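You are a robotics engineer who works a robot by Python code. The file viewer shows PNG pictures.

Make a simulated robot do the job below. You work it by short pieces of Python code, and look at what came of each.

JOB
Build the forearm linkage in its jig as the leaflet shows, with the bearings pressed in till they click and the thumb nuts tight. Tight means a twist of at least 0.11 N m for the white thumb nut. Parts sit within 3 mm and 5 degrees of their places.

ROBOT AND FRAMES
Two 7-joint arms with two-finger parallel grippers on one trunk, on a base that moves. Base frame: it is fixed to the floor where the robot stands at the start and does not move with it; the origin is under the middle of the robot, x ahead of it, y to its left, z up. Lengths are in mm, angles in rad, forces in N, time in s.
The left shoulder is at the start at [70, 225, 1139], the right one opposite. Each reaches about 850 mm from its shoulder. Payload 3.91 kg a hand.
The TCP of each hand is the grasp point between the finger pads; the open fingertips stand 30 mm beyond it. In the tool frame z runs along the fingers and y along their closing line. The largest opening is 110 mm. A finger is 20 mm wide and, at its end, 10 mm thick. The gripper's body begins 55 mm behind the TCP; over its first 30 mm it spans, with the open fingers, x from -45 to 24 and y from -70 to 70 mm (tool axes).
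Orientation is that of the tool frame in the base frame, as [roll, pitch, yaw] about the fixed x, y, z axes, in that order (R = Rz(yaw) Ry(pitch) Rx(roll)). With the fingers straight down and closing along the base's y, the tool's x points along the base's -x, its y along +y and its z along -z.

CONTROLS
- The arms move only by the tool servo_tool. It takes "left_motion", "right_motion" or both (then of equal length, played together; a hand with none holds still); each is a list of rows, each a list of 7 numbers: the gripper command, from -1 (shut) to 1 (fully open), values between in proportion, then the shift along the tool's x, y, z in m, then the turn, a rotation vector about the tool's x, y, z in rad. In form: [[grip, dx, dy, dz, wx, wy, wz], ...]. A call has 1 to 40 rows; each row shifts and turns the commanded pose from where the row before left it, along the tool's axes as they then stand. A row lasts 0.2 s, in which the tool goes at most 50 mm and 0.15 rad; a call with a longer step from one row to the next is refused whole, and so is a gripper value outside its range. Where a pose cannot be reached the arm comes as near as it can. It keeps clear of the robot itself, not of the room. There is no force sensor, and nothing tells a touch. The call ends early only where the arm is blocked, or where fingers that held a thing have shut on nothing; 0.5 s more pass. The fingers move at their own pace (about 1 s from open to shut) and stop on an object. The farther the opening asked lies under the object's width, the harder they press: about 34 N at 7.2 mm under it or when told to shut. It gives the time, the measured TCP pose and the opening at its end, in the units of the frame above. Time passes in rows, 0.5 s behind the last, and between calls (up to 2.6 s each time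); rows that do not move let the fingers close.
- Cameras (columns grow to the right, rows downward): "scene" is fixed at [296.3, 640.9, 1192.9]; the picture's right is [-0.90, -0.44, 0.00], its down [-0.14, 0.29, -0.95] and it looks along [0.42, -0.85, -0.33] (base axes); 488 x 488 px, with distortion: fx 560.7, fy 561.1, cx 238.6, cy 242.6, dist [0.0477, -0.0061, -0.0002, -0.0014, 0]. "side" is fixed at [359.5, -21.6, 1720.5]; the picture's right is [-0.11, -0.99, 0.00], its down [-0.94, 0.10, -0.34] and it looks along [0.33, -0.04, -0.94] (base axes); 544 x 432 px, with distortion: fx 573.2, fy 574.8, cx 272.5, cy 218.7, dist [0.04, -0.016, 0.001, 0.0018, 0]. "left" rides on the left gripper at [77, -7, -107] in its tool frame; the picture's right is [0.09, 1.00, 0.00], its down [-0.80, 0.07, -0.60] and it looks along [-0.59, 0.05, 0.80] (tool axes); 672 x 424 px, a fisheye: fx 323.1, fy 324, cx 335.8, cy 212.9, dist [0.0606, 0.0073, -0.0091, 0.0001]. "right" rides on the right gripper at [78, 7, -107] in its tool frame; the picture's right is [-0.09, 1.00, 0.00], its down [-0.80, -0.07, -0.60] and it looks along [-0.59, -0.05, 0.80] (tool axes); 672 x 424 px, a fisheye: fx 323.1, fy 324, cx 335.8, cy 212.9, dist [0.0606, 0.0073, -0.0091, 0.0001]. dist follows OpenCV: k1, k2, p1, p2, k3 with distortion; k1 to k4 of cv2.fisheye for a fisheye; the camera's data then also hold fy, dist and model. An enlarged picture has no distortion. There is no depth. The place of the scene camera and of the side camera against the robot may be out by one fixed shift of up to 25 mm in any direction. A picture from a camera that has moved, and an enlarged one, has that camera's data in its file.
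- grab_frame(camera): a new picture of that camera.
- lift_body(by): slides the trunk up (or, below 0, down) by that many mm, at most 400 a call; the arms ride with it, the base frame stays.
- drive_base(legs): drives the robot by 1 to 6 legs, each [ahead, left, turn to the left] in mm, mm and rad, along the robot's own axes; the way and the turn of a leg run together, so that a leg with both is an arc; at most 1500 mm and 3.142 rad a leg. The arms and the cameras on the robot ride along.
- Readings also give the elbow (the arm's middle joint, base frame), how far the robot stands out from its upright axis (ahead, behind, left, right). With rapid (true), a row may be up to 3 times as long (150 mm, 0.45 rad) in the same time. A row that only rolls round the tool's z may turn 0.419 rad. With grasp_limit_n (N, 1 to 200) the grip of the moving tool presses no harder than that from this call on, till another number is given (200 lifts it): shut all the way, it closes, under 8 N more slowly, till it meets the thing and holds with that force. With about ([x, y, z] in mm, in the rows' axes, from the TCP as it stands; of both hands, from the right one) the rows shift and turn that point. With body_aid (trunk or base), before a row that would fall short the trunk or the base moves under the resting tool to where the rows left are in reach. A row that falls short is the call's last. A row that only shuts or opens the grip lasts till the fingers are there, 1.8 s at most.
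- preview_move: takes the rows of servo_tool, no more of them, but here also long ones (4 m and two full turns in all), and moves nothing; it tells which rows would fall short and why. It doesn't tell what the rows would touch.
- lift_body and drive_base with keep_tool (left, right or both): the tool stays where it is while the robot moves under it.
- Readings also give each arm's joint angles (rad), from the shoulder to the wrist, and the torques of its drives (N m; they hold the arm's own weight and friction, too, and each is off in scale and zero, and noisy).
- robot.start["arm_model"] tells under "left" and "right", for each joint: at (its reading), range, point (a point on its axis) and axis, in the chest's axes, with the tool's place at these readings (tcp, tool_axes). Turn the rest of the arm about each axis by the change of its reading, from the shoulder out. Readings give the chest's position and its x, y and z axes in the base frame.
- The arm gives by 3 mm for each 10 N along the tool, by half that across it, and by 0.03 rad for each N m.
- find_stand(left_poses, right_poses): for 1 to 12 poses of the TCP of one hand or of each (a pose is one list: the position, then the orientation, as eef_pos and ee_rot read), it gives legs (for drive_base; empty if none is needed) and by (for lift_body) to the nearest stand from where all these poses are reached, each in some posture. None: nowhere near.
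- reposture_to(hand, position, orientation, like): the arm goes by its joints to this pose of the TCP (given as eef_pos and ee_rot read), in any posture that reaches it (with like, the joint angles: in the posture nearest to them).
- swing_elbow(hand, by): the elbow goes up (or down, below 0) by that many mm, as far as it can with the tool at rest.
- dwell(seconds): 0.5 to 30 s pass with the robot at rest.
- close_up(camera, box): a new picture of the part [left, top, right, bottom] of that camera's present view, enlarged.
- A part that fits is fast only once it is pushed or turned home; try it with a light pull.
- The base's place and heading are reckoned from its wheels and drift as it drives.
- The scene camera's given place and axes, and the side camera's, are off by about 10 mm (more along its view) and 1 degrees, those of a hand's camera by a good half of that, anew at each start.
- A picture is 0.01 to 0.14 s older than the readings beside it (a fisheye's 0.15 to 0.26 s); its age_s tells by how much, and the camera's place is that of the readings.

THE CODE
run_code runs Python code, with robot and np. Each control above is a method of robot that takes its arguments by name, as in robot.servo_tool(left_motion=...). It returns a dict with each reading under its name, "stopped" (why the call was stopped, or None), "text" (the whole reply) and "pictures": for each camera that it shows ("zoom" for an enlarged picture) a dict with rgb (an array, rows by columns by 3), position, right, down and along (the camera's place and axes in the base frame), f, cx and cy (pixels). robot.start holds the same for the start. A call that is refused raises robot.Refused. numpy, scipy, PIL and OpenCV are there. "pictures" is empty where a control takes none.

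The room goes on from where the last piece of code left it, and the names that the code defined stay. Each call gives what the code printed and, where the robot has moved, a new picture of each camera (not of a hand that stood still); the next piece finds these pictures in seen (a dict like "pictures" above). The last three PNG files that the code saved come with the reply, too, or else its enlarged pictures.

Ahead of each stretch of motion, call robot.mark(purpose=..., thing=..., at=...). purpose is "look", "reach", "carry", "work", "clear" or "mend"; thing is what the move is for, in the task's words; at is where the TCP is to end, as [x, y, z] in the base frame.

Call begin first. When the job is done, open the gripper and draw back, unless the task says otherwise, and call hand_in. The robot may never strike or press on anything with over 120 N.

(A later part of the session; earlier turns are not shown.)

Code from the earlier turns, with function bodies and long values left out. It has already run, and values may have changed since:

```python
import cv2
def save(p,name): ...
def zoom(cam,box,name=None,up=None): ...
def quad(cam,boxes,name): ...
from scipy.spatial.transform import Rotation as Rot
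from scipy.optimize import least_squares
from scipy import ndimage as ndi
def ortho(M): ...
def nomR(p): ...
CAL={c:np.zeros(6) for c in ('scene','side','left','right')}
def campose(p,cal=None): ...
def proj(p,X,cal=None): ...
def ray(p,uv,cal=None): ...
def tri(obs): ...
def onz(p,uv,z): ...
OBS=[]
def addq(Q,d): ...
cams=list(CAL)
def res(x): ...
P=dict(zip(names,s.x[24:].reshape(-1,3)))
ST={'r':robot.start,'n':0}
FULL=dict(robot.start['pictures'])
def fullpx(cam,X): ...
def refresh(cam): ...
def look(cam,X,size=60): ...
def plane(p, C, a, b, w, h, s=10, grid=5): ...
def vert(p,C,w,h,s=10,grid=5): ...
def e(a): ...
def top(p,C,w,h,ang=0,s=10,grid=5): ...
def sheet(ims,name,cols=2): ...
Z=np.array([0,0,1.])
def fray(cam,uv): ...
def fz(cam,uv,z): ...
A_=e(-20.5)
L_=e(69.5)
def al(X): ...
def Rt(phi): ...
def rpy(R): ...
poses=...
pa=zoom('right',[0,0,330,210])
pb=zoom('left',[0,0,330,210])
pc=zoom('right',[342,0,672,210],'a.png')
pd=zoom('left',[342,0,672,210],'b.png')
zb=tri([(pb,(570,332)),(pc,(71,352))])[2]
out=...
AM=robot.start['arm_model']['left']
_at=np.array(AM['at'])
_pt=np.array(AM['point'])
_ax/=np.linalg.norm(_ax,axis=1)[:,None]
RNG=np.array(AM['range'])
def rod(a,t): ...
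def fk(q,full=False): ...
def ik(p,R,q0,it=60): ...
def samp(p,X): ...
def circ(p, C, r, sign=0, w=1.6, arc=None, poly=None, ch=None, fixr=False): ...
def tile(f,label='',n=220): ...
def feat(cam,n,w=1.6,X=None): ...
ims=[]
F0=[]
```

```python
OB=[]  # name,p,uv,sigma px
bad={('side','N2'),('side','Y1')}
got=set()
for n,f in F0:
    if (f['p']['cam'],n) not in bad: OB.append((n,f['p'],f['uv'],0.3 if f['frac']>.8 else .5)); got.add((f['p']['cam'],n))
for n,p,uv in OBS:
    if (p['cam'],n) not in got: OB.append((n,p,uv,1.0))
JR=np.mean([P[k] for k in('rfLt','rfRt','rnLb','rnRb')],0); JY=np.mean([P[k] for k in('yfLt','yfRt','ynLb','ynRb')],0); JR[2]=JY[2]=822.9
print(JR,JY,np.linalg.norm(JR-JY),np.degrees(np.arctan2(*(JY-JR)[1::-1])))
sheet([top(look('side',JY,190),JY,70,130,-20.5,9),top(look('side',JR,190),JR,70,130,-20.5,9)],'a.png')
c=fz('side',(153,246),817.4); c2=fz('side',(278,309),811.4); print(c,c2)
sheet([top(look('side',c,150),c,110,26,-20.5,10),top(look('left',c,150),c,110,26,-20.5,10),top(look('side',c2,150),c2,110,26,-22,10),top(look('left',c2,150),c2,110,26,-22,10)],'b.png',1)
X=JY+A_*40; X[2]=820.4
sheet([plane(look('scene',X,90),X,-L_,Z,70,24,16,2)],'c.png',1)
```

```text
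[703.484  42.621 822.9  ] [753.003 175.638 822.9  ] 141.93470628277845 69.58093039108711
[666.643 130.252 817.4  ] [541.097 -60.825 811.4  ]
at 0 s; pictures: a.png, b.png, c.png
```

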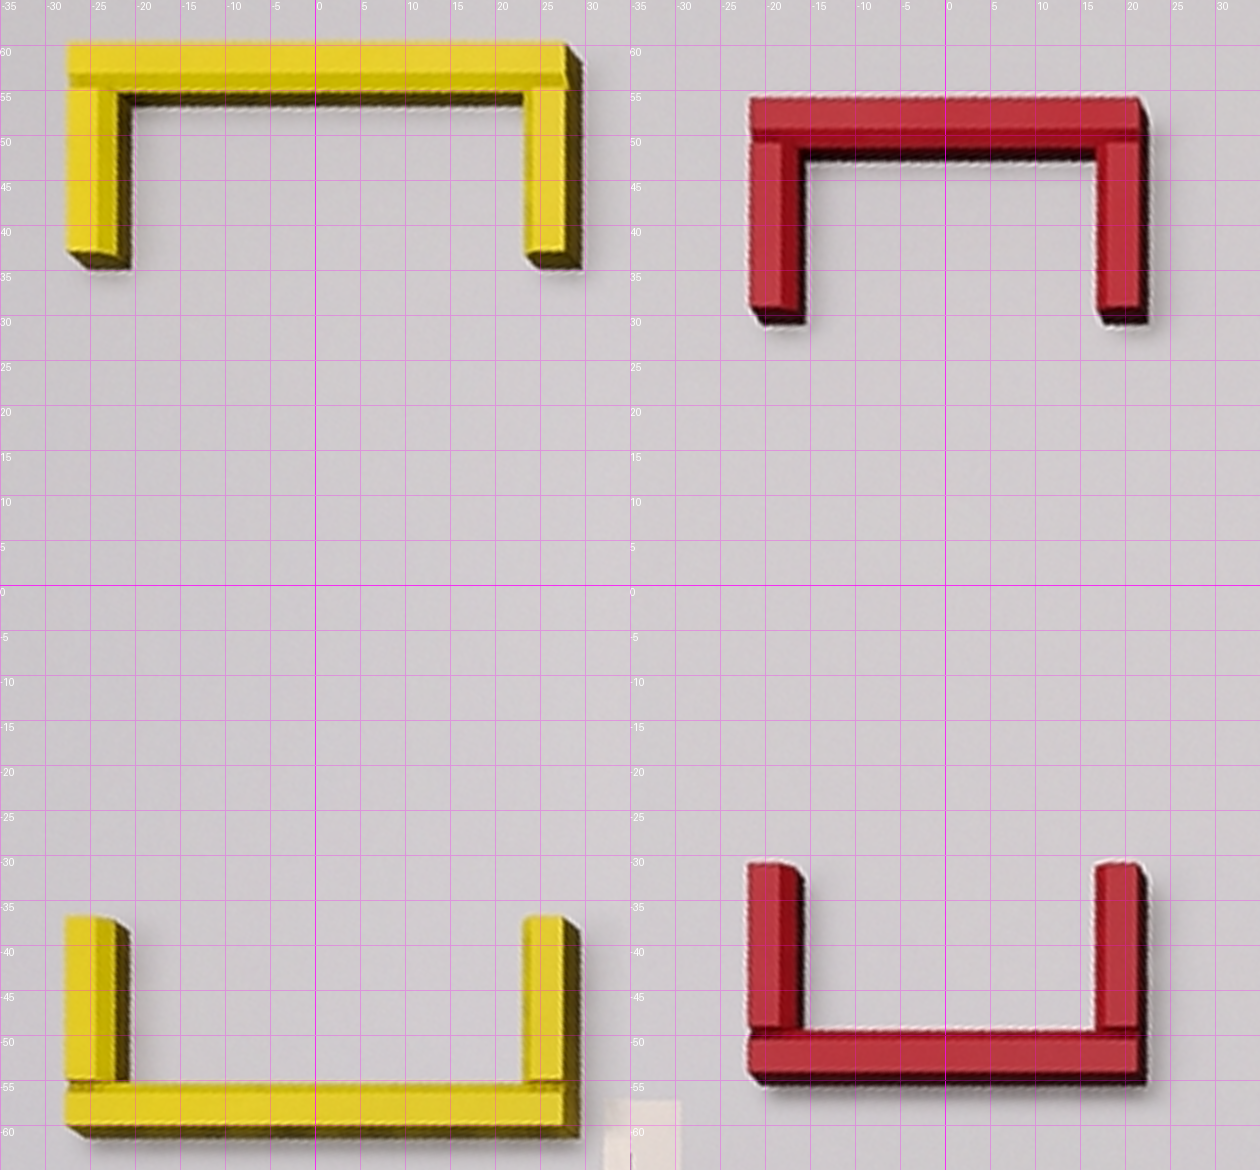

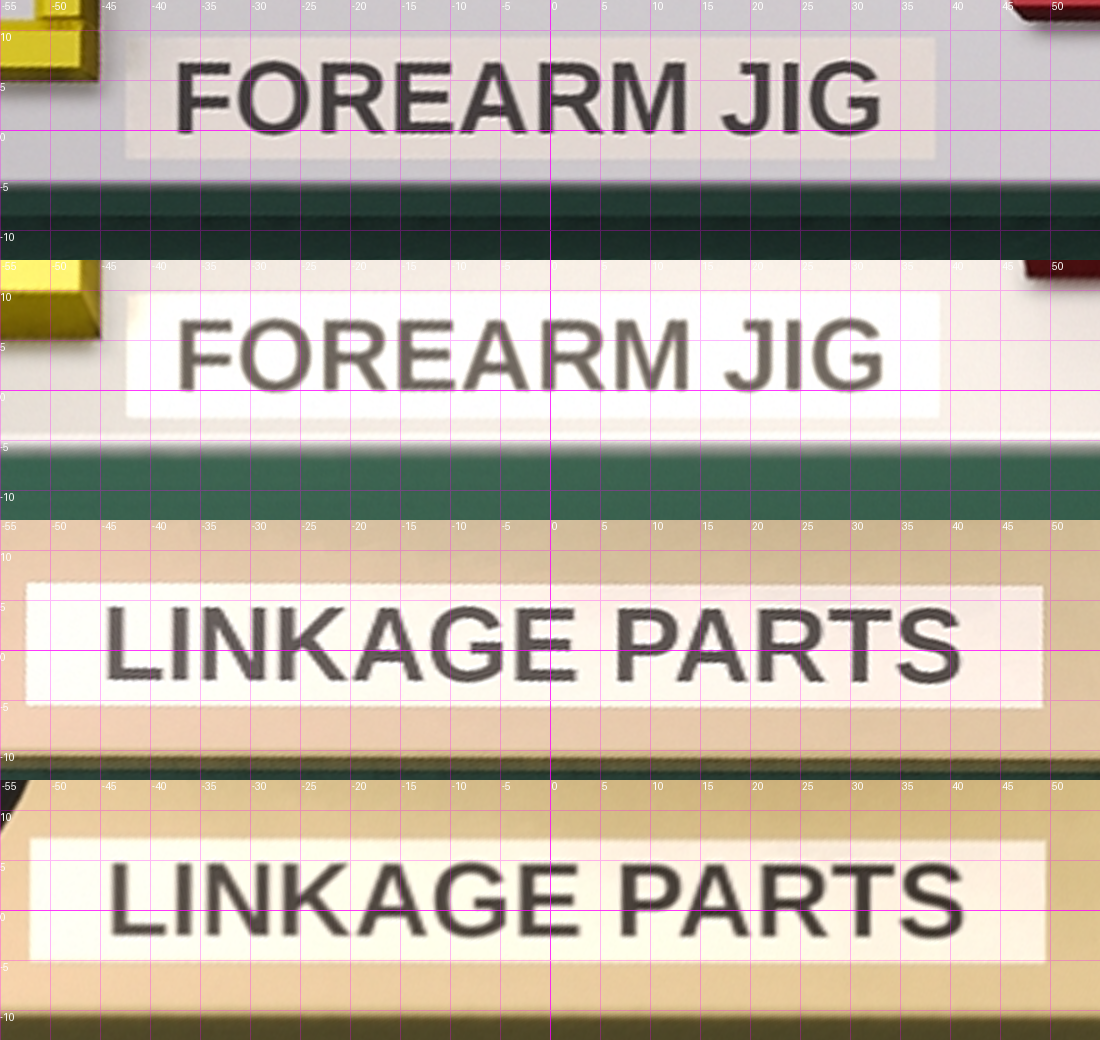

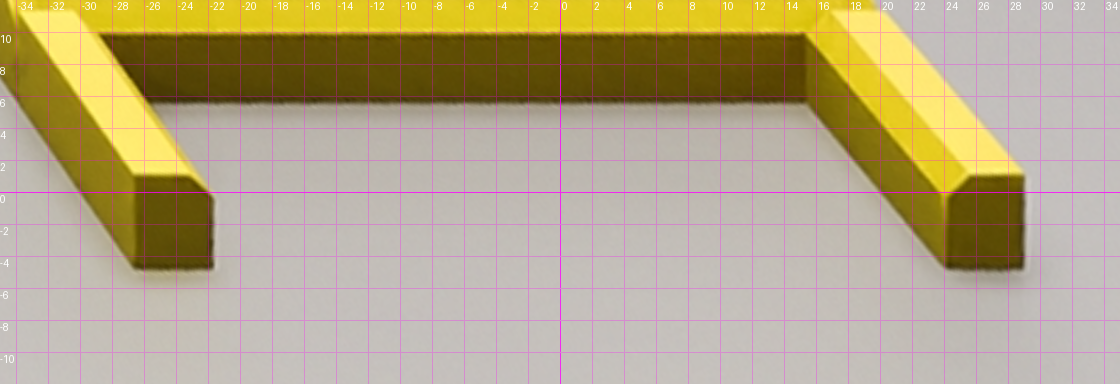

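```python
from scipy.spatial import ConvexHull
def Rz(a): return Rot.from_euler('z',a,degrees=True).as_matrix()
def prism(xy,z0,z1): xy=np.array(xy,float); return np.r_[np.c_[xy,np.full(len(xy),z0)],np.c_[xy,np.full(len(xy),z1)]]
def bracket(w):
    # origin: middle of inner wall at the floor; x outward
    prof=[(0,0),(5,0),(5,6),(1.5,6),(0,4.5)]; h=w/2
    return [np.array([[a,s*(h+5),z] for a,z in prof for s in(-1,1)],float)]+[np.array([[x,s*(h+a),z] for a,z in prof for x in(0.01,-18.1)],float) for s in(-1,1)]
def block(l,w):
    a,b=l/2,w/2; return [prism([(sx*x,sy*y) for x,y in((a,b-4),(a-4,b)) for sx in(-1,1) for sy in(-1,1)],0,12)]
def ngon(r,n,c=(0,0)): t=np.arange(n)*2*np.pi/n; return np.c_[c[0]+r*np.cos(t),c[1]+r*np.sin(t)]
def bar(a,b,w):
    a=np.array(a,float);b=np.array(b,float);d=(b-a)/np.linalg.norm(b-a);n=np.array([-d[1],d[0]])*w/2; return [a+n,a-n,b+n,b-n]
LL=142.2
LINK=[prism(ngon(16.6,12,(-LL/2,0)),-9,0),prism(ngon(16.6,12,(LL/2,0)),-9,0),prism(bar((-LL/2,0),(34.7,-17.6),11.6),-9,0),prism(bar((LL/2,0),(34.7,-17.6),11.6),-9,0)]
def chroma(I,col):
    I=I.astype(np.float32); s=I.max(-1)+12
    return {'y':(np.minimum(I[...,0],I[...,1]*1.1)-I[...,2])/s-0.47,'r':(I[...,0]-I[...,1])/s-0.38,'b':(I[...,2]-I[...,0])/s-0.3}[col]
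def silpts(p,model,T,R,col,w=2.0,sel=None):
    if '_f' not in p: p['_f']=cv2.GaussianBlur(p['rgb'].astype(np.float32),(0,0),0.7)
    H,W=p['rgb'].shape[:2]; o,Rc=campose(p)
    hs=[(m,proj(p,m@R.T+T)) for m in model]; hs=[(m,u,ConvexHull(u)) for m,u in hs]
    M=[];N=[]
    for i,(m,u,h) in enumerate(hs):
        if sel is not None and i not in sel: continue
        for (a,b),eq in zip(h.simplices,h.equations):
            L=np.linalg.norm(m[a]-m[b])
            if L<2.5: continue
            for t in np.arange(1.0,L-.9,0.7)/L:
                x=m[a]*(1-t)+m[b]*t; M.append(x);N.append(np.r_[eq[:2],i])
    M=np.array(M);N=np.array(N);Xw=M@R.T+T;U=proj(p,Xw); sc=p['f']/((Xw-o)@Rc[:,2])
    keep=np.ones(len(M),bool)
    for i,(m,u,h) in enumerate(hs):
        keep&=(N[:,2]==i)|(((U+N[:,:2]*(0.8*sc)[:,None])@h.equations[:,:2].T+h.equations[:,2]).max(1)>0.5*sc)
    keep&=(U[:,0]>6)&(U[:,0]<W-7)&(U[:,1]>6)&(U[:,1]<H-7)
    M,N,U,sc=M[keep],N[keep,:2],U[keep],sc[keep]
    if len(M)==0: return M,N,U,0
    wp=w*np.median(sc); ts=np.arange(-wp-4,wp+4.01,.25); Q=(U[:,None]+N[:,None]*ts[None,:,None]).astype(np.float32)
    I=cv2.remap(p['_f'],Q[...,0],Q[...,1],cv2.INTER_CUBIC,borderMode=cv2.BORDER_REPLICATE); c=chroma(I,col)
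    g=np.linalg.norm(ndi.gaussian_filter1d(I,2,axis=1,order=1),axis=2); ok=np.zeros(len(M),bool); V=U.copy()
    for i in range(len(M)):
        js=[j for j in np.where((c[i,:-1]>0)&(c[i,1:]<=0))[0] if 14<=j<len(ts)-14 and c[i,j-10]>0 and c[i,j+12]<0 and I[i,j+13].max()>75]
        if js:
            j=min(js,key=lambda j:abs(ts[j])); j=j-5+g[i,j-5:j+7].argmax(); V[i]=Q[i,j]; ok[i]=True
    return M[ok],N[ok],V[ok],len(M)
def silfit(ps,model,T,R,col,dof,w=2.0,sel=None,prior=None):
    T=np.array(T,float)
    for ww in (w,min(w,1.0),0.6):
        D=[(p,)+silpts(p,model,T,R,col,ww,sel) for p in ps]; D=[d for d in D if len(d[1])]
        if sum(len(d[1]) for d in D)<15: return None
        def pose(x):
            v=np.zeros(6);v[dof]=x; return T+v[:3],Rot.from_rotvec(v[3:]/50).as_matrix()@R
        def f(x):
            t,r=pose(x); return np.concatenate([((proj(p,M@r.T+t)-V)*N).sum(1) for p,M,N,V,_ in D]+[x*0.05])
        s=least_squares(f,np.zeros(len(dof)),loss='soft_l1',f_scale=0.7); s=least_squares(f,s.x,loss='cauchy',f_scale=1.0); T,R=pose(s.x)
    sd=np.sqrt(np.diag(np.linalg.inv(s.jac.T@s.jac)))
    return dict(C=T,R=R,p=D[0][0],uv=proj(D[0][0],T),pts=D[0][3],D=D,n=[len(d[1]) for d in D],frac=len(D[0][1])/D[0][4],rms=np.median(abs(s.fun)),sd=sd,yaw=np.degrees(np.arctan2(R[1,0],R[0,0])),r=0)
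JA=-20.47
P['Jyf']=JY+A_*55.15;P['Jyn']=JY-A_*55.15;P['Jrf']=JR+A_*49.15;P['Jrn']=JR-A_*49.15
for k in('Jyf','Jyn','Jrf','Jrn'):P[k][2]=817.1
TPL={}
for n,X,ang in (('Tj1',c+L_*28+A_*3,-20.5),('Tj2',c-L_*23+A_*3,-20.5),('Tb1',c2+e(68)*34+e(-22),-22),('Tb2',c2-e(68)*31+e(-22),-22)):
    P[n]=X; p=look('side',X,140); TPL[n]=(cv2.cvtColor(top(p,X,24,10,ang,10,0),cv2.COLOR_RGB2GRAY),ang)
def feat(cam,n,w=1.6,X=None):
    X=P[n] if X is None else X
    refresh(cam); uv,d=fullpx(cam,X); H,W=FULL[cam]['rgb'].shape[:2]
    if not(10<uv[0]<W-10 and 10<uv[1]<H-10) or (X-FULL[cam]['position'])@FULL[cam]['along']<0.45*d: return None
    p=look(cam,X,max(80 if n[0]=='J' else 45,d*W/6.3/FULL[cam]['f']*(0.75 if cam in('left','right') else 1)))
    if n[0]=='B': return circ(p,X,9.35,1,w)
    if n[0]=='N': return circ(p,X,5.75,1,w,ch=[0,0,1.5])
    if n[0] in 'RYS': return circ(p,X,3.03,0,w,fixr=True)
    if n[0]=='J': return silfit([p],bracket(45.3 if n[1]=='y' else 33.3),X,Rz(JA+(0 if n[2]=='f' else 180)),n[1],[0,1],w)
    if n[0]=='L':
        d=P[n[:2]+'f']-P[n[:2]+'n']; i=int(n[2]=='f'); off=np.array([LL/2*(2*i-1),0,0])
        return silfit([p],[m-off for m in LINK],X,Rz(np.degrees(np.arctan2(d[1],d[0]))),'b',[0,1],w,sel=[i])
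    if n[0]=='T':
        t,ang=TPL[n]; w=np.ceil(w); g=cv2.cvtColor(top(p,X,24+2*w,10+2*w,ang,10,0),cv2.COLOR_RGB2GRAY)
        m=cv2.matchTemplate(g,t,cv2.TM_CCOEFF_NORMED); i,j=np.unravel_index(m.argmax(),m.shape)
        if m.max()<0.8 or not(0<i<m.shape[0]-1 and 0<j<m.shape[1]-1): return None
        sp=lambda a,b,c:(a-c)/(2*(a-2*b+c))
        C=X+e(ang-90)*((j+sp(*m[i,j-1:j+2]))/10-w)-e(ang)*((i+sp(*m[i-1:i+2,j]))/10-w)
        return dict(C=C,r=0,frac=float(m.max()),p=p,uv=proj(p,C),pts=proj(p,[C+e(ang+90)*8,C-e(ang+90)*8]))
def survey(cams_,ns,w=1.6,name='a.png',minf=0.55):
    F=[];ims=[]
    for cam in cams_:
        for n in ns:
            f=feat(cam,n,w)
            if f and f['frac']>minf and f.get('sd',np.zeros(1)).max()<0.15:
                F.append((n,f)); ims.append(tile(f,'%s %s r%.2f %.2f'%(cam,n,f['r'],f['frac']),170)); print(cam,n,(f['C']-P[n])[:2].round(2),round(f['frac'],2),end=' | ')
    print()
    if ims and name: sheet(ims,name,7)
    return F
F=survey(('scene','side','right','left'),['Jyf','Jyn','Jrf','Jrn','LAf','LAn','LBf','LBn','Tj1','Tj2','Tb1','Tb2'],2)
```

```text
scene Jyf [ 0.32 -0.14] 1.0 | scene Jyn [0.43 0.06] 1.0 | scene Jrf [-0.03 -0.14] 1.0 | scene Jrn [0.13 0.06] 1.0 | scene LAf [-0.99  0.4 ] 1.0 | scene LAn [-0.17  0.5 ] 0.86 | scene LBf [-0.83  0.4 ] 1.0 | scene LBn [-0.36  0.7 ] 0.85 | scene Tj1 [0.15 0.17] 0.99 | scene Tj2 [0.1  0.18] 0.99 | scene Tb1 [0.24 0.14] 0.99 | scene Tb2 [0.19 0.25] 0.98 | side Jyf [ 0.04 -0.29] 0.81 | side Jyn [0.02 0.01] 1.0 | side Jrf [-0.03  0.03] 1.0 | side Jrn [0.01 0.19] 1.0 | side LAf [-0.54 -0.55] 0.86 | side LAn [ 0.06 -0.42] 0.63 | side LBf [-0.53 -0.48] 0.86 | side LBn [-0.19 -0.43] 0.69 | side Tj1 [-0.    0.05] 1.0 | side Tj2 [-0.02  0.09] 0.99 | side Tb1 [0. 0.] 1.0 | side Tb2 [-0.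 -0.] 1.0 | right Jyn [ 0.3  -0.79] 1.0 | right LAf [ 0.22 -0.29] 0.73 | right LBf [ 0.36 -0.2 ] 0.83 | right LBn [0.16 0.16] 0.59 | right Tj1 [ 0.08 -0.81] 0.97 | right Tj2 [ 0.09 -0.58] 0.98 | right Tb1 [0.35 0.04] 0.99 | left Jyf [ 0.16 -0.27] 0.78 | left Jyn [ 0.29 -0.19] 1.0 | left Jrf [ 0.04 -0.24] 1.0 | left Jrn [ 0.26 -0.18] 1.0 | left LAf [-0.66 -0.33] 0.94 | left LAn [ 0.37 -0.48] 0.88 | left LBf [-0.57 -0.01] 1.0 | left LBn [ 0.1  -0.36] 0.82 | left Tj1 [ 0.15 -0.25] 0.99 | left Tj2 [ 0.19 -0.26] 0.99 | left Tb1 [ 0.4  -0.35] 0.99 | left Tb2 [ 0.4  -0.41] 0.99 |
at 0 s; pictures: a.png
```

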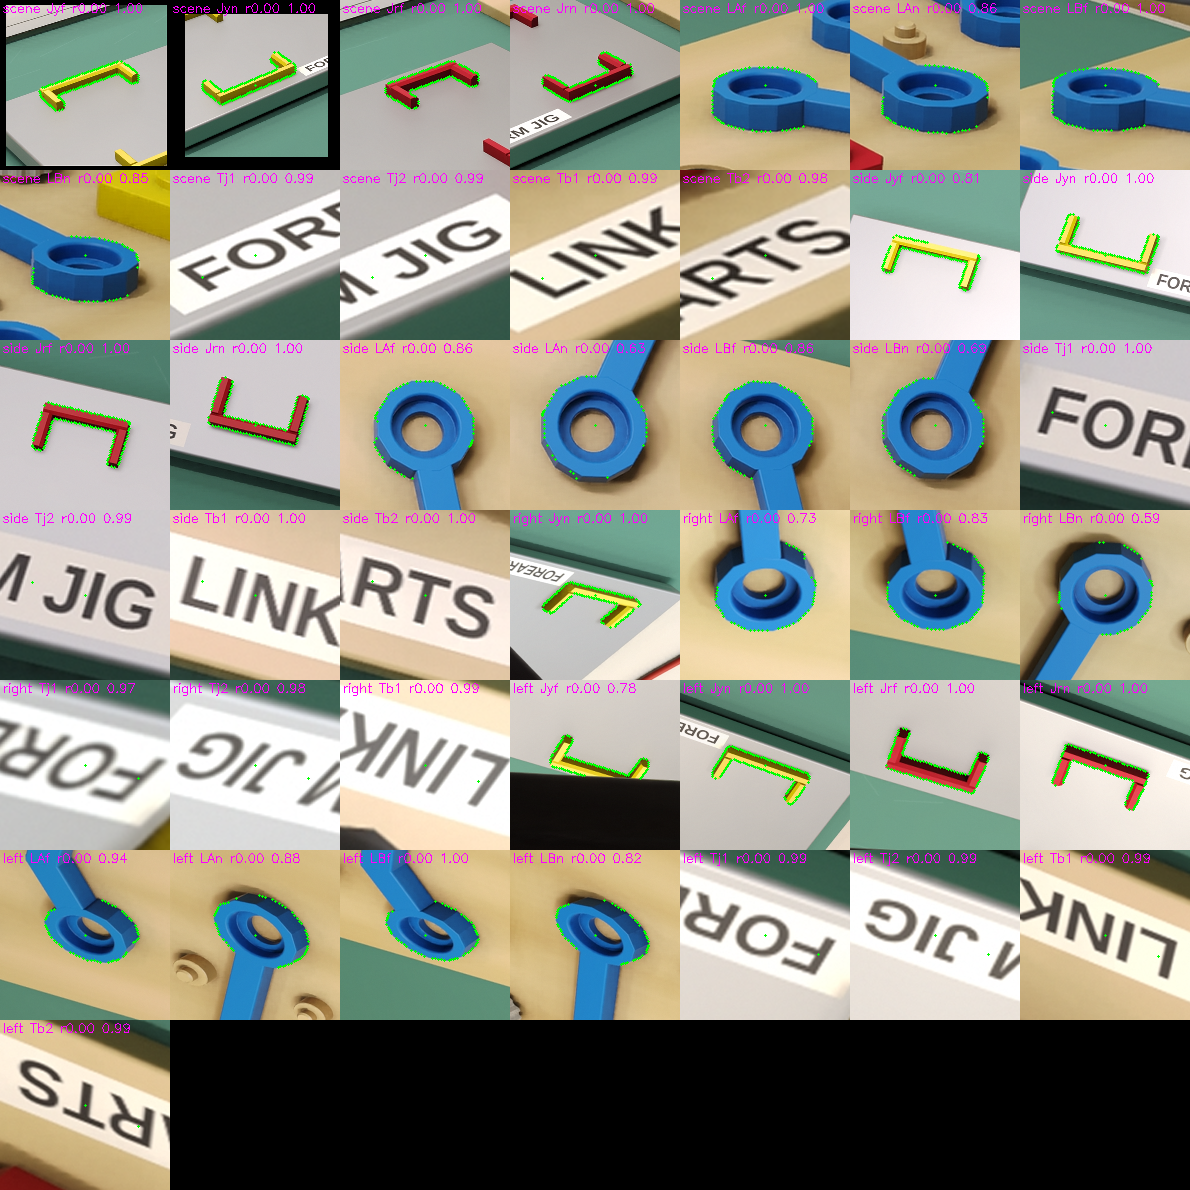

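```python
OB=[o for o in OB if o[0][0] not in 'L']
def add(F,skip=()):
    for n,f in F:
        if (f['p']['cam'],n) in skip or n in skip: continue
        p=f['p']; d=np.linalg.norm(f['C']-p['position']); sg=np.hypot(0.4,0.04*p['f']/d)*(1 if f['frac']>.8 else 1.6)*(1.6 if n[0]=='L' else 1)
        OB.append((n,{k:v for k,v in p.items() if k not in('rgb','_f')},f['uv'],sg))
add(F)
POSE={}; DRIFT=np.zeros(3)
def rv(v):
    t=np.linalg.norm(v); return np.eye(3) if t<1e-12 else rod(v/t,t)
def campose(p,cal=None):
    c=CAL[p['cam']]; R=nomR(p); o=p['position']+R@c[:3]; R=R@rv(c[3:6])
    if p['cam'] in('left','right'):
        st=p.get('st',0); d=POSE.get((p['cam'],st))
        if d is not None: o=o+d[:3]; R=rv(d[3:])@R
        if st==0: Q=rv(Z*DRIFT[2]); o=Q@o+np.r_[DRIFT[:2],0]; R=Q@R
    return o,R
def BA(sp=0.3,sr=0.0012,show=True):
    global P,DRIFT
    ns=sorted({o[0] for o in OB}); sts=sorted({(o[1]['cam'],o[1]['st']) for o in OB if o[1]['cam'] in('left','right')})
    ni=np.array([ns.index(o[0]) for o in OB]); ci=np.array([cams.index(o[1]['cam']) for o in OB])
    si=np.array([sts.index((o[1]['cam'],o[1]['st'])) if o[1]['cam'] in('left','right') else -1 for o in OB]); d0=np.array([o[1]['cam'] in('left','right') and o[1]['st']==0 for o in OB])
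    O=np.array([o[1]['position'] for o in OB]); R0=np.array([nomR(o[1]) for o in OB]); K=np.array([[o[1]['f'],o[1]['cx'],o[1]['cy']] for o in OB]); UV=np.array([o[2] for o in OB]); SG=np.array([o[3] for o in OB])
    k0=27+6*len(sts)
    groups=[[ns.index(n) for n in g if n in ns] for g in (['B1','B2','B3','B4'],['N1','N2','N3','N4'],['P1','P2','P3','P4'],['R1','R2','Y1','Y2'],['Jyf','Jyn','Jrf','Jrn'],['LAf','LAn','LBf','LBn'],['Tj1','Tj2'],['Tb1','Tb2'],['Syf','Syn','Srf','Srn'])]
    pri=np.r_[[18,18,18,.017,.017,.017]*2,[4,4,4,.008,.008,.008]*2,8,8,.02,[sp,sp,sp,sr,sr,sr]*len(sts)]
    def f(x):
        c=x[:24].reshape(4,6); d=np.r_[x[27:k0].reshape(-1,6),np.zeros((1,6))]; X=x[k0:].reshape(-1,3)
        o=O+np.einsum('nij,nj->ni',R0,c[ci,:3])+d[si,:3]; R=Rot.from_rotvec(d[:,3:]).as_matrix()[si]@R0@Rot.from_rotvec(c[:,3:]).as_matrix()[ci]
        Q=rv(Z*x[26]); o[d0]=o[d0]@Q.T+np.r_[x[24:26],0]; R[d0]=Q@R[d0]
        q=np.einsum('ni,nij->nj',X[ni]-o,R); r=(K[:,:1]*q[:,:2]/q[:,2:]+K[:,1:]-UV)/SG[:,None]
        r=r/(1+(r/2.5)**2)**.25
        return np.concatenate([r.ravel(),x[:k0]/pri]+[(X[g,2]-X[g,2].mean())/0.05 for g in groups if g])
    x0=np.r_[np.concatenate([CAL[c] for c in cams]),DRIFT,np.concatenate([POSE.get(s,np.zeros(6)) for s in sts]),np.array([P[n] for n in ns]).ravel()]
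    s=least_squares(f,x0,x_scale='jac',max_nfev=30); x=s.x; sd=np.sqrt(np.diag(np.linalg.pinv(s.jac.T@s.jac)))
    for i,c in enumerate(cams): CAL[c]=x[6*i:6*i+6]
    DRIFT=x[24:27]
    for i,k in enumerate(sts): POSE[k]=x[27+6*i:33+6*i]
    P.update(dict(zip(ns,x[k0:].reshape(-1,3))))
    r=s.fun[:2*len(OB)].reshape(-1,2); print('rms',np.sqrt((r**2).mean()).round(2),'left cal',CAL['left'][:3],CAL['left'][3:]*1e3,'sd',sd[12:15],'drift',DRIFT,'pt sd',sd[k0:k0+3])
    print('outl',[(OB[i][0],OB[i][1]['cam'],OB[i][1]['st'],r[i].round(1).tolist()) for i in np.where(np.linalg.norm(r,axis=1)>3)[0]][-8:])
    for k in sts[-5:]: print(k,POSE[k][:3].round(2),(POSE[k][3:]*1e3).round(1))
    if show: print({n:P[n].round(1).tolist() for n in ns if n[0] not in 'ryP'})
BA()
def upd(r):
    ST['r']=r; ST['n']+=1
    print('t',r['t'],'stopped',r['stopped'],'pos',r['left_eef_pos'],'rot',r['left_ee_rot'],'gap',r['left_finger_gap'],'\n  q',r['left_joint angles'],'tau',r['left_joint torques'])
    return r
robot.mark(purpose='reach',thing='linkage parts and jig',at=[670,-152,1060])
r=upd(robot.drive_base(legs=[[209,14,-0.5585]])); print(r['text'])
```

```text
rms 0.52 left cal [ 0.698 -3.109 -4.324] [-1.164  2.699  5.881] sd [3.556 2.91  2.867] drift [-1.915  0.329  0.   ] pt sd [8.735 9.746 5.186]
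outl []
('left', 0) [-0.03  0.    0.01] [ 0.1 -0.  -0.1]
('right', 0) [ 0.03 -0.   -0.01] [ 0.2 -0.  -0.1]
{'B1': [748.5, -119.3, 820.1], 'B2': [717.6, -102.9, 820.1], 'B3': [662.6, -154.3, 820.1], 'B4': [636.5, -346.0, 820.1], 'Jrf': [746.5, 26.6, 819.1], 'Jrn': [654.9, 61.1, 819.1], 'Jyf': [802.1, 157.0, 819.1], 'Jyn': [699.1, 195.8, 819.1], 'LAf': [675.0, -229.3, 822.0], 'LAn': [545.8, -171.7, 822.0], 'LBf': [674.0, -306.1, 822.0], 'LBn': [544.6, -248.7, 822.0], 'N1': [715.9, -165.4, 826.2], 'N2': [659.2, -92.5, 826.2], 'N3': [615.0, -145.8, 826.2], 'N4': [593.8, -335.0, 826.2], 'R1': [591.1, -44.8, 846.6], 'R2': [560.1, -99.4, 846.6], 'Tb1': [552.5, -28.1, 813.2], 'Tb2': [528.1, -88.1, 813.2], 'Tj1': [676.9, 156.3, 819.3], 'Tj2': [659.0, 108.7, 819.3], 'Y1': [530.8, -319.5, 846.6], 'Y2': [473.3, -294.5, 846.6]}
t 2.5 stopped None pos [673.1, -146.3, 1060.6] rot [3.139, -0.002, 2.591] gap 110.1 
  q [2.398, 0.59, -2.026, 1.822, -1.463, 0.653, 2.681] tau [13.22, -0.82, 6.27, -3.93, -0.07, -0.01, 0.07]
t: 2.5
left_eef_pos: [673.1, -146.3, 1060.6]
left_ee_rot: [3.139, -0.002, 2.591]
left_finger_gap: 110.1
left_joint angles: [2.398, 0.59, -2.026, 1.822, -1.463, 0.653, 2.681]
left_joint torques: [13.22, -0.82, 6.27, -3.93, -0.07, -0.01, 0.07]
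left_elbow: [614.3, 145.7, 1322.8]
right_eef_pos: [427.2, -475.4, 1068.5]
right_ee_rot: [-3.14, -0.002, 2.587]
right_finger_gap: 110.0
right_joint angles: [-0.26, 2.501, 0.55, 2.03, -1.166, 0.819, 2.602]
right_joint torques: [10.73, 3.19, 4.32, -6.09, 0.07, -0.02, 0.03]
right_elbow: [121.4, -459.7, 1373.5]
trunk travel left (down, up): [-634.0, 306.0]
robot x, y, heading: [203.0, -39.8, -0.557]
stands out: [506.0, 265.0, 451.0, 475.0]
chest position: [204.8, -46.8, 1138.7]
chest axes: [[0.8512, -0.5249, -0.0036], [0.5249, 0.8512, 0.0003], [0.0029, -0.0021, 1.0]]
at 3 s; pictures: scene, right, left, side
```

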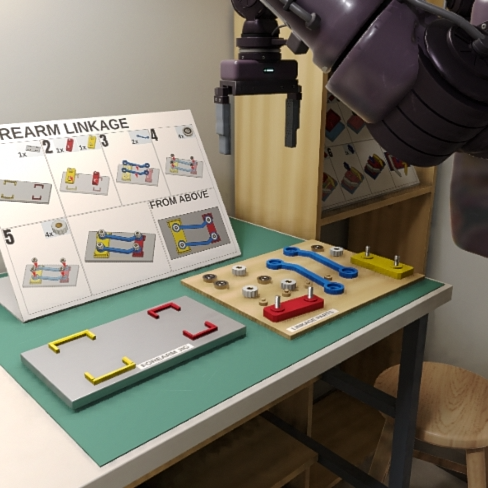

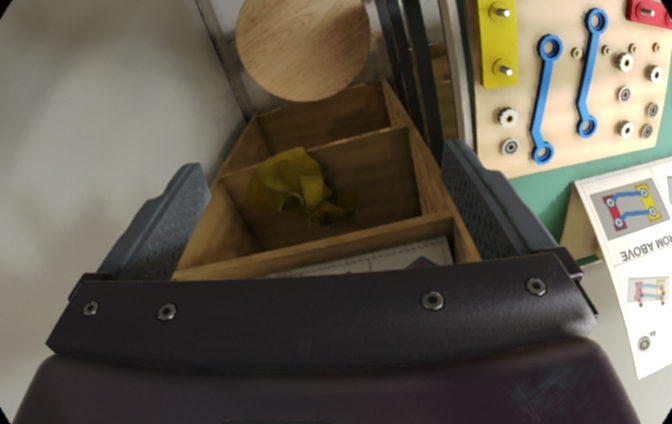

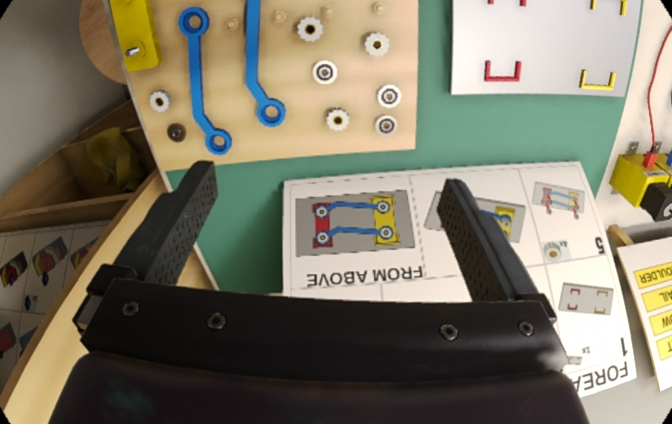

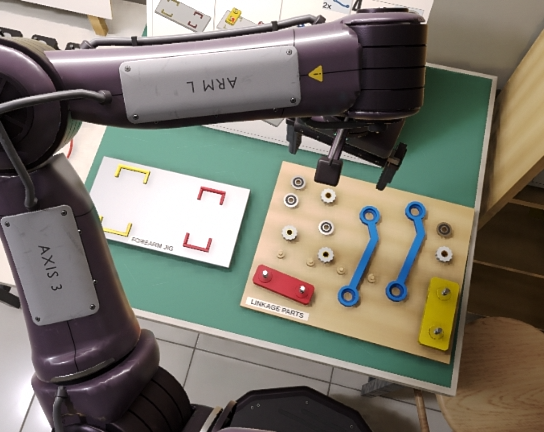

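```python
sheet([top(look(c,P[n],80),P[n],40,40,0,10) for c,n in (('left','B2'),('left','B4'),('left','Jrf'),('right','B4'),('right','B3'),('right','N4'))],'a.png',3)
```

```text
at 3 s; pictures: a.png
```

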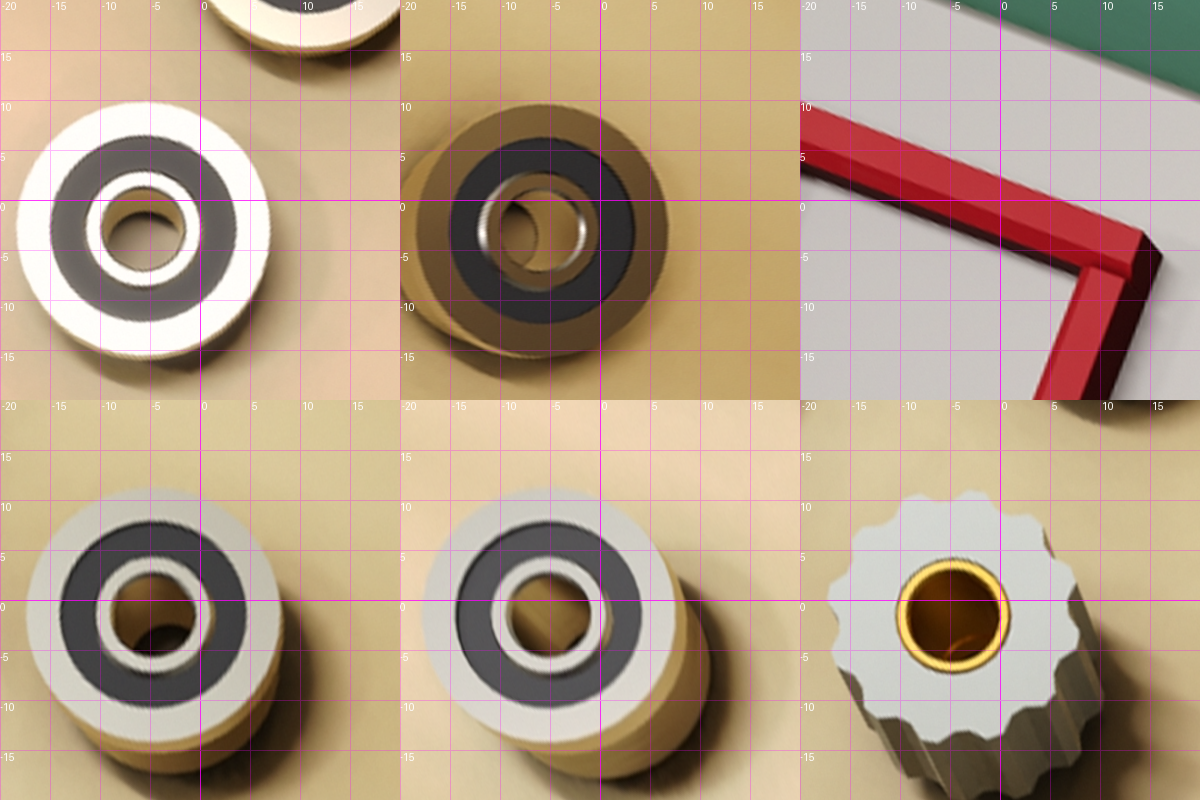

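```python
POSE[('left',1)]=np.array([2.9,-5.7,0,0,0,0]);POSE[('right',1)]=np.array([1.4,-4.9,0,0,0,0])
ALL=['B1','B2','B3','B4','N1','N2','N3','N4','R1','R2','Y1','Y2','Jyf','Jyn','Jrf','Jrn','LAf','LAn','LBf','LBn','Tj1','Tj2','Tb1','Tb2']
F=survey(('left','right'),ALL,1.6)
```

```text
left B1 [ 0.03 -0.08] 1.0 | left B2 [-0.02 -0.05] 1.0 | left B3 [ 0.07 -0.  ] 1.0 | left B4 [-0.21  0.05] 1.0 | left N1 [ 0.05 -0.09] 1.0 | left N3 [0.05 0.03] 1.0 | left N4 [-0.07  0.09] 0.95 | left Y1 [-0.16  0.12] 0.76 | left Jyf [ 0.27 -0.17] 1.0 | left Jrf [ 0.21 -0.11] 1.0 | left LAf [-0.11 -0.01] 0.89 | left LBf [-0.26 -0.04] 0.98 | left LBn [0.   0.13] 0.98 | right B1 [0.19 0.46] 1.0 | right B2 [-0.1   0.39] 0.99 | right B3 [-0.22  0.2 ] 0.98 | right B4 [-0.02 -0.22] 1.0 | right N1 [0.01 0.22] 0.96 | right N2 [-0.35  0.2 ] 0.99 | right N3 [0.42 0.08] 0.57 | right N4 [-0.28 -0.24] 1.0 | right R2 [-0.75  0.2 ] 0.64 | right Y1 [-0.57 -0.19] 1.0 | right Y2 [-0.69 -0.2 ] 1.0 | right LAf [0.  0.1] 0.6 | right LBf [-0.11 -0.22] 0.73 |
at 3 s; pictures: a.png
```

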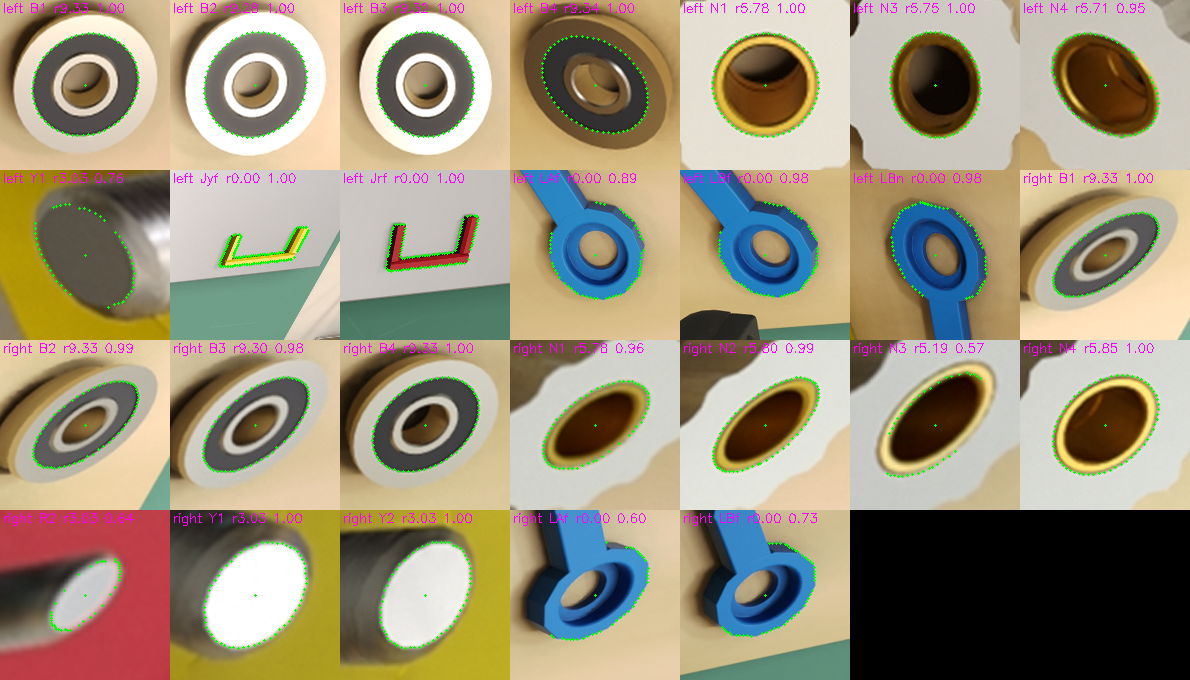

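```python
add(F,skip=[('right','N3'),('right','R2')]); BA()
def cur():
    r=ST['r']; return np.array(r['left_eef_pos'],float),Rot.from_euler('xyz',r['left_ee_rot']).as_matrix()
def phiof(R,near=None):
    f=np.degrees(np.arctan2(-R[1,0],-R[0,0])); near=PH[0] if near is None else near
    return f+360*np.round((near-f)/360)
PH=[-31.5]
def G(gap): return float(np.clip(gap/55-1,-1,1))
def torows(p,R,seq):
    rows=[]
    for q,S,g in seq:
        rows.append([g]+list(map(float,R.T@(q-p)/1000))+list(map(float,Rot.from_matrix(R.T@S).as_rotvec()))); p,R=q,S
    return rows
def path(pts,phi,gap,start=None,v=40,rad=35,turn=(0,0),gap0=None,gs=0,acc=9,tilt=None,vend=6):
    # rounded polyline; turning begins turn[0] mm after the start and ends turn[1] mm before the end
    p0,R0=start or cur(); f0=phiof(R0); pts=[p0]+[np.array(q,float) for q in pts]; D=[pts[0]]
    for a,b,c in zip(pts,pts[1:],pts[2:]):
        la,lc=np.linalg.norm(a-b),np.linalg.norm(c-b); u=b+(a-b)/la*min(rad,la*.5); w=b+(c-b)/lc*min(rad,lc*.5)
        D+=[(1-t)**2*u+2*t*(1-t)*b+t*t*w for t in np.linspace(0,1,12)]
    D=np.array(D+[pts[-1]]); s=np.r_[0,np.cumsum(np.linalg.norm(np.diff(D,axis=0),axis=1))]; L=max(s[-1],1e-3)
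    ss=np.linspace(0,L,800); fr=np.clip((ss-turn[0])/max(L-turn[0]-turn[1],1e-6),0,1)
    vv=np.minimum(v,np.minimum(np.sqrt(36+2*acc*ss),np.sqrt(vend**2+2*acc*(L-ss))))
    dt=np.maximum(np.diff(ss)/vv[1:],np.diff(fr)*abs(np.radians(phi-f0))/0.146); tt=np.r_[0,np.cumsum(dt)]; n=max(1,int(np.ceil(tt[-1])))
    e0=Rot.from_matrix(Rt(f0).T@R0).as_rotvec(); e1=np.zeros(3) if tilt is None else np.array(tilt); seq=[]
    for k in range(1,n+1):
        sk=np.interp(tt[-1]*k/n,tt,ss); fk_=np.interp(sk,ss,fr)
        seq.append((np.array([np.interp(sk,s,D[:,i]) for i in range(3)]),Rt(f0+(phi-f0)*fk_)@rv(e0*(1-fk_)+e1*fk_),G(gap if gap0 is None or sk>gs else gap0)))
    return torows(p0,R0,seq),seq[-1],phi
CMD={}
def run(pl,extra=(),**kw):
    rows,last,phi=pl; rows=rows+list(extra)
    r=upd(robot.servo_tool(left_motion=rows,**kw)); PH[0]=phi; CMD['p'],CMD['R']=last[0],last[1]
    p,R=cur(); print('  rows',len(rows),'err',(p-last[0]).round(2),(Rot.from_matrix(R@last[1].T).as_rotvec()*1e3).round(1))
    if r['stopped']: print(r['text'])
    return r
def prev(pl): print(len(pl[0]),robot.preview_move(left_motion=pl[0])['text'])
robot.mark(purpose='reach',thing='yellow block',at=list(cur()[0]))
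r=upd(robot.lift_body(by=125,keep_tool='left'))
CY=(P['Y1']+P['Y2'])/2; d=P['Y1']-P['Y2']; fy=np.degrees(np.arctan2(d[1],d[0]))-180; print(CY,fy)
pl=path([[CY[0],CY[1],925]],fy,66); prev(pl)
```

```text
rms 0.5 left cal [-0.163 -2.77  -4.16 ] [-1.46   2.685  5.404] sd [3.318 2.857 2.841] drift [-4.177  4.523  0.   ] pt sd [4.042 3.315 4.632]
outl []
('left', 0) [-0.08  0.15 -0.04] [ 0.2  0.3 -0.5]
('left', 1) [-0.04 -0.16  0.05] [-0.2 -0.2  0.5]
('right', 0) [ 0.07 -0.15  0.17] [ 0.2 -1.2 -0. ]
('right', 1) [ 0.04  0.15 -0.18] [ 0.6  1.  -0.1]
{'B1': [745.1, -114.9, 821.6], 'B2': [714.4, -98.5, 821.6], 'B3': [659.6, -149.7, 821.6], 'B4': [633.5, -340.7, 821.6], 'Jrf': [743.2, 30.5, 820.5], 'Jrn': [651.9, 64.9, 820.5], 'Jyf': [798.6, 160.4, 820.5], 'Jyn': [696.0, 199.0, 820.5], 'LAf': [671.9, -224.4, 823.5], 'LAn': [543.2, -167.1, 823.5], 'LBf': [670.9, -301.0, 823.5], 'LBn': [542.0, -243.7, 823.5], 'N1': [712.7, -160.8, 827.6], 'N2': [656.2, -88.1, 827.6], 'N3': [612.2, -141.2, 827.6], 'N4': [591.1, -329.8, 827.6], 'R1': [588.3, -40.6, 848.0], 'R2': [557.4, -94.9, 847.9], 'Tb1': [549.9, -24.0, 814.7], 'Tb2': [525.6, -83.8, 814.7], 'Tj1': [673.9, 159.7, 820.7], 'Tj2': [656.0, 112.2, 820.7], 'Y1': [528.3, -314.3, 848.0], 'Y2': [470.9, -289.4, 848.0]}
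t 4.9 stopped None pos [672.7, -146.5, 1059.5] rot [3.139, -0.002, 2.591] gap 110.1 
  q [2.169, 0.627, -2.115, 1.927, -1.246, 0.386, 2.805] tau [13.66, -1.04, 6.36, -2.65, 0.02, -0.04, 0.04]
[ 499.596 -301.843  847.974] -203.49966492167047
21 every row is in reach
at 5 s; pictures: scene, right, side
```

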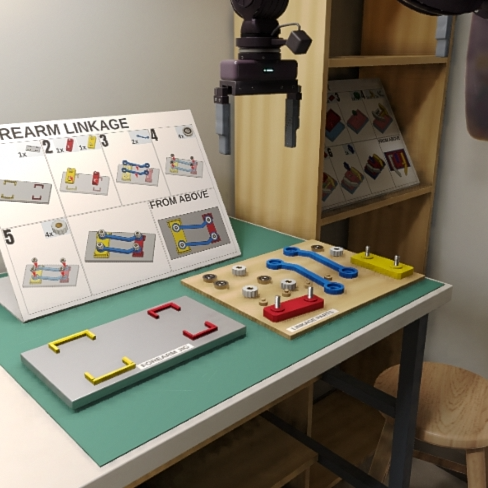

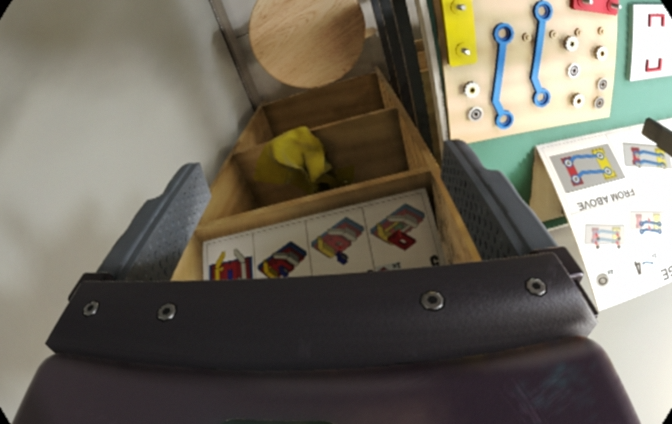

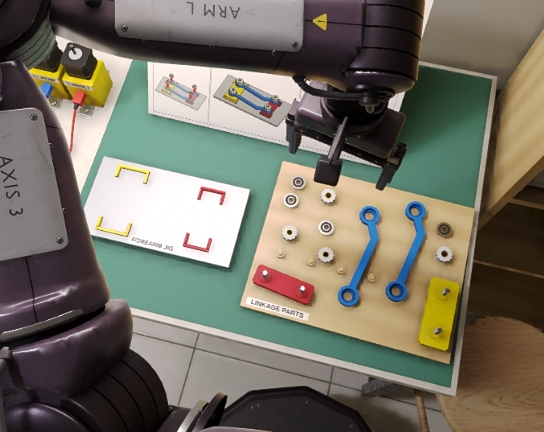

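```python
def toolpose():
    p,R=cur(); d=POSE.get(('left',ST['n']))
    if d is not None:
        o=p+R@np.array([77,-7,-107.]); Q=rv(d[3:]); p=o+d[:3]+Q@(p-o); R=Q@R
    return p,R
def tipview(cam,sy,size=50,n=450):
    p,R=toolpose(); g=ST['r']['left_finger_gap']/2
    v=look(cam,p+R@[0,sy*(g+4),22],size); im=v['rgb'].copy(); s=n/im.shape[1]; im=cv2.resize(im,None,fx=s,fy=s,interpolation=cv2.INTER_AREA)
    im=(255*(im/255.)**0.6).astype(np.uint8)
    for x in(-10,10):
        for y in(g,g+10):
            cv2.circle(im,tuple(int(round(a)) for a in proj(v,p+R@[x,sy*y,30])*s),2,(0,255,0) if y==g else (255,0,0),-1)
    return v,im
TV={(c,s):tipview(c,s,70) for c in('left','scene','side') for s in(-1,1)}
sheet([TV[(c,s)][1] for s in(-1,1) for c in('left','scene','side')],'a.png',3)
F=survey(('left','right'),ALL,1.6,None)
```

```text
left B1 [ 1.86 -1.81] 1.0 | left B2 [ 1.94 -1.71] 1.0 | left B3 [ 1.81 -1.78] 1.0 | left B4 [ 1.48 -2.17] 1.0 | left N1 [ 1.9  -1.83] 1.0 | left N3 [ 1.7  -1.75] 1.0 | left N4 [ 1.56 -2.09] 0.91 | left LAf [ 1.85 -1.9 ] 0.91 | left LBf [ 1.73 -2.08] 1.0 | left LBn [ 1.56 -1.86] 0.98 | right B1 [-0.93 -1.71] 0.91 | right B2 [-1.01 -1.63] 0.93 | right B3 [-0.92 -1.5 ] 1.0 | right B4 [-1.1 -1.7] 1.0 | right N1 [-1.   -1.68] 0.98 | right N2 [-1.52 -1.04] 0.59 | right N3 [-1.59 -0.98] 0.57 | right Y1 [-0.97 -1.53] 1.0 | right Jrf [-0.74 -1.43] 0.98 | right Jrn [-1.05 -1.58] 0.68 | right LAf [-1.03 -1.74] 0.59 | right LBf [-1.06 -1.8 ] 0.64 | right LBn [-1.01 -1.41] 0.55 |
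at 5 s; pictures: a.png
```

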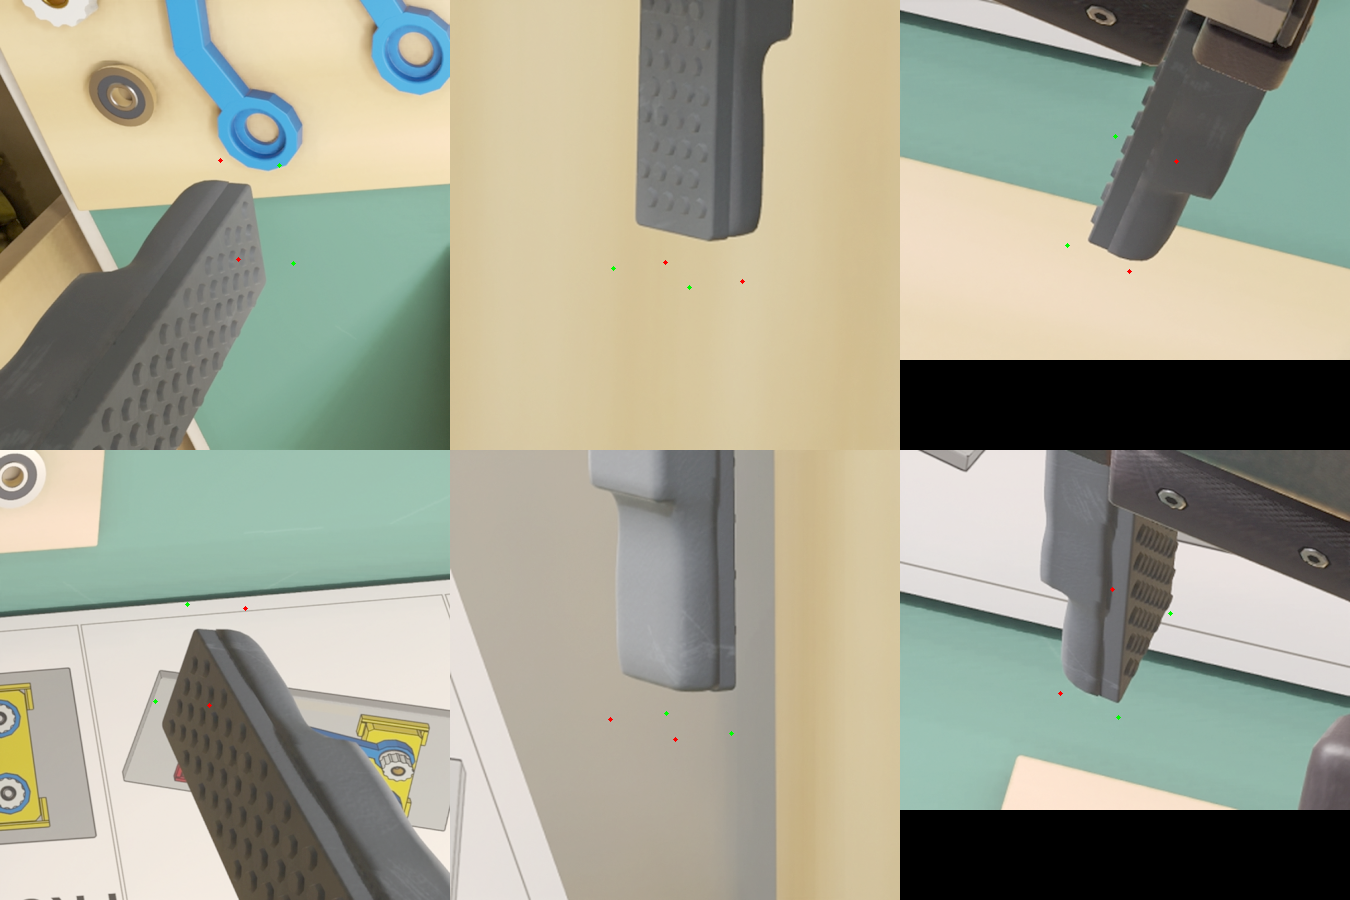

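```python
POSE[('left',2)]=np.array([-1.8,1.8,0,0,0,0]);POSE[('right',2)]=np.array([1,1.6,0,0,0,0])
F=survey(('left','right'),ALL,1.2,None,0.65); add(F); BA(1.5,0.005,False)
TV={}
pk={('left',-1):(258,232),('scene',-1):(675-450,232),('side',-1):(1105-900,215),('left',1):(180,678-450),('scene',1):(700-450,680-450),('side',1):(1140-900,660-450)}
p,R=toolpose()
ims=[]
for s in(-1,1):
    for c in('left','scene','side'):
        X=p+R@[0,s*56.5,23]; v=look(c,X,45); TV[(c,s)]=v; im=(255*(v['rgb']/255.)**0.6).astype(np.uint8); ims.append(im)
sheet(ims[:3],'a.png',3); sheet(ims[3:],'b.png',3); print([i.shape for i in ims])
```

```text
left B1 [0.2  0.03] 1.0 | left B2 [0.18 0.09] 1.0 | left B3 [0.05 0.03] 1.0 | left B4 [-0.27 -0.36] 1.0 | left N1 [ 0.1  -0.04] 1.0 | left N3 [-0.07  0.07] 1.0 | left N4 [-0.27 -0.29] 0.9 | left Y1 [-0.43 -0.33] 0.72 | left Jyf [0.34 0.1 ] 1.0 | left Jrf [0.23 0.17] 1.0 | left LAf [ 0.01 -0.1 ] 0.92 | left LBf [-0.16 -0.31] 0.99 | left LBn [-0.28 -0.09] 0.98 | right B1 [ 0.09 -0.1 ] 0.93 | right B2 [0.15 0.08] 0.95 | right B3 [0.16 0.1 ] 0.98 | right B4 [-0.05 -0.09] 1.0 | right N1 [ 0.12 -0.03] 0.97 | right N2 [0.1  0.11] 0.77 | right Y1 [-0.01  0.07] 1.0 | right Jrf [0.3  0.17] 0.96 | right Jrn [-0.05  0.  ] 0.69 | 
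rms 0.47 left cal [ 0.152 -2.714 -4.145] [-1.052  2.788  5.295] sd [3.19  2.901 2.906] drift [-4.049  4.664 -0.   ] pt sd [3.814 3.345 4.359]
outl []
('left', 1) [ 0.48 -0.84  0.27] [ 0.  -0.6 -0.4]
('left', 2) [-1.23  0.59 -0.31] [ 1.3 -0.4  0.1]
('right', 0) [ 0.   -0.4   0.44] [ 0.8 -0.9 -0.3]
('right', 1) [ 0.14 -0.68 -0.2 ] [ 1.4  1.  -1.2]
('right', 2) [ 0.71  0.71 -0.39] [ 0.6 -1.4 -0.3]
[(672, 672, 3), (488, 488, 3), (435, 544, 3), (672, 672, 3), (488, 488, 3), (435, 544, 3)]
at 5 s; pictures: none, as the robot has not moved
```

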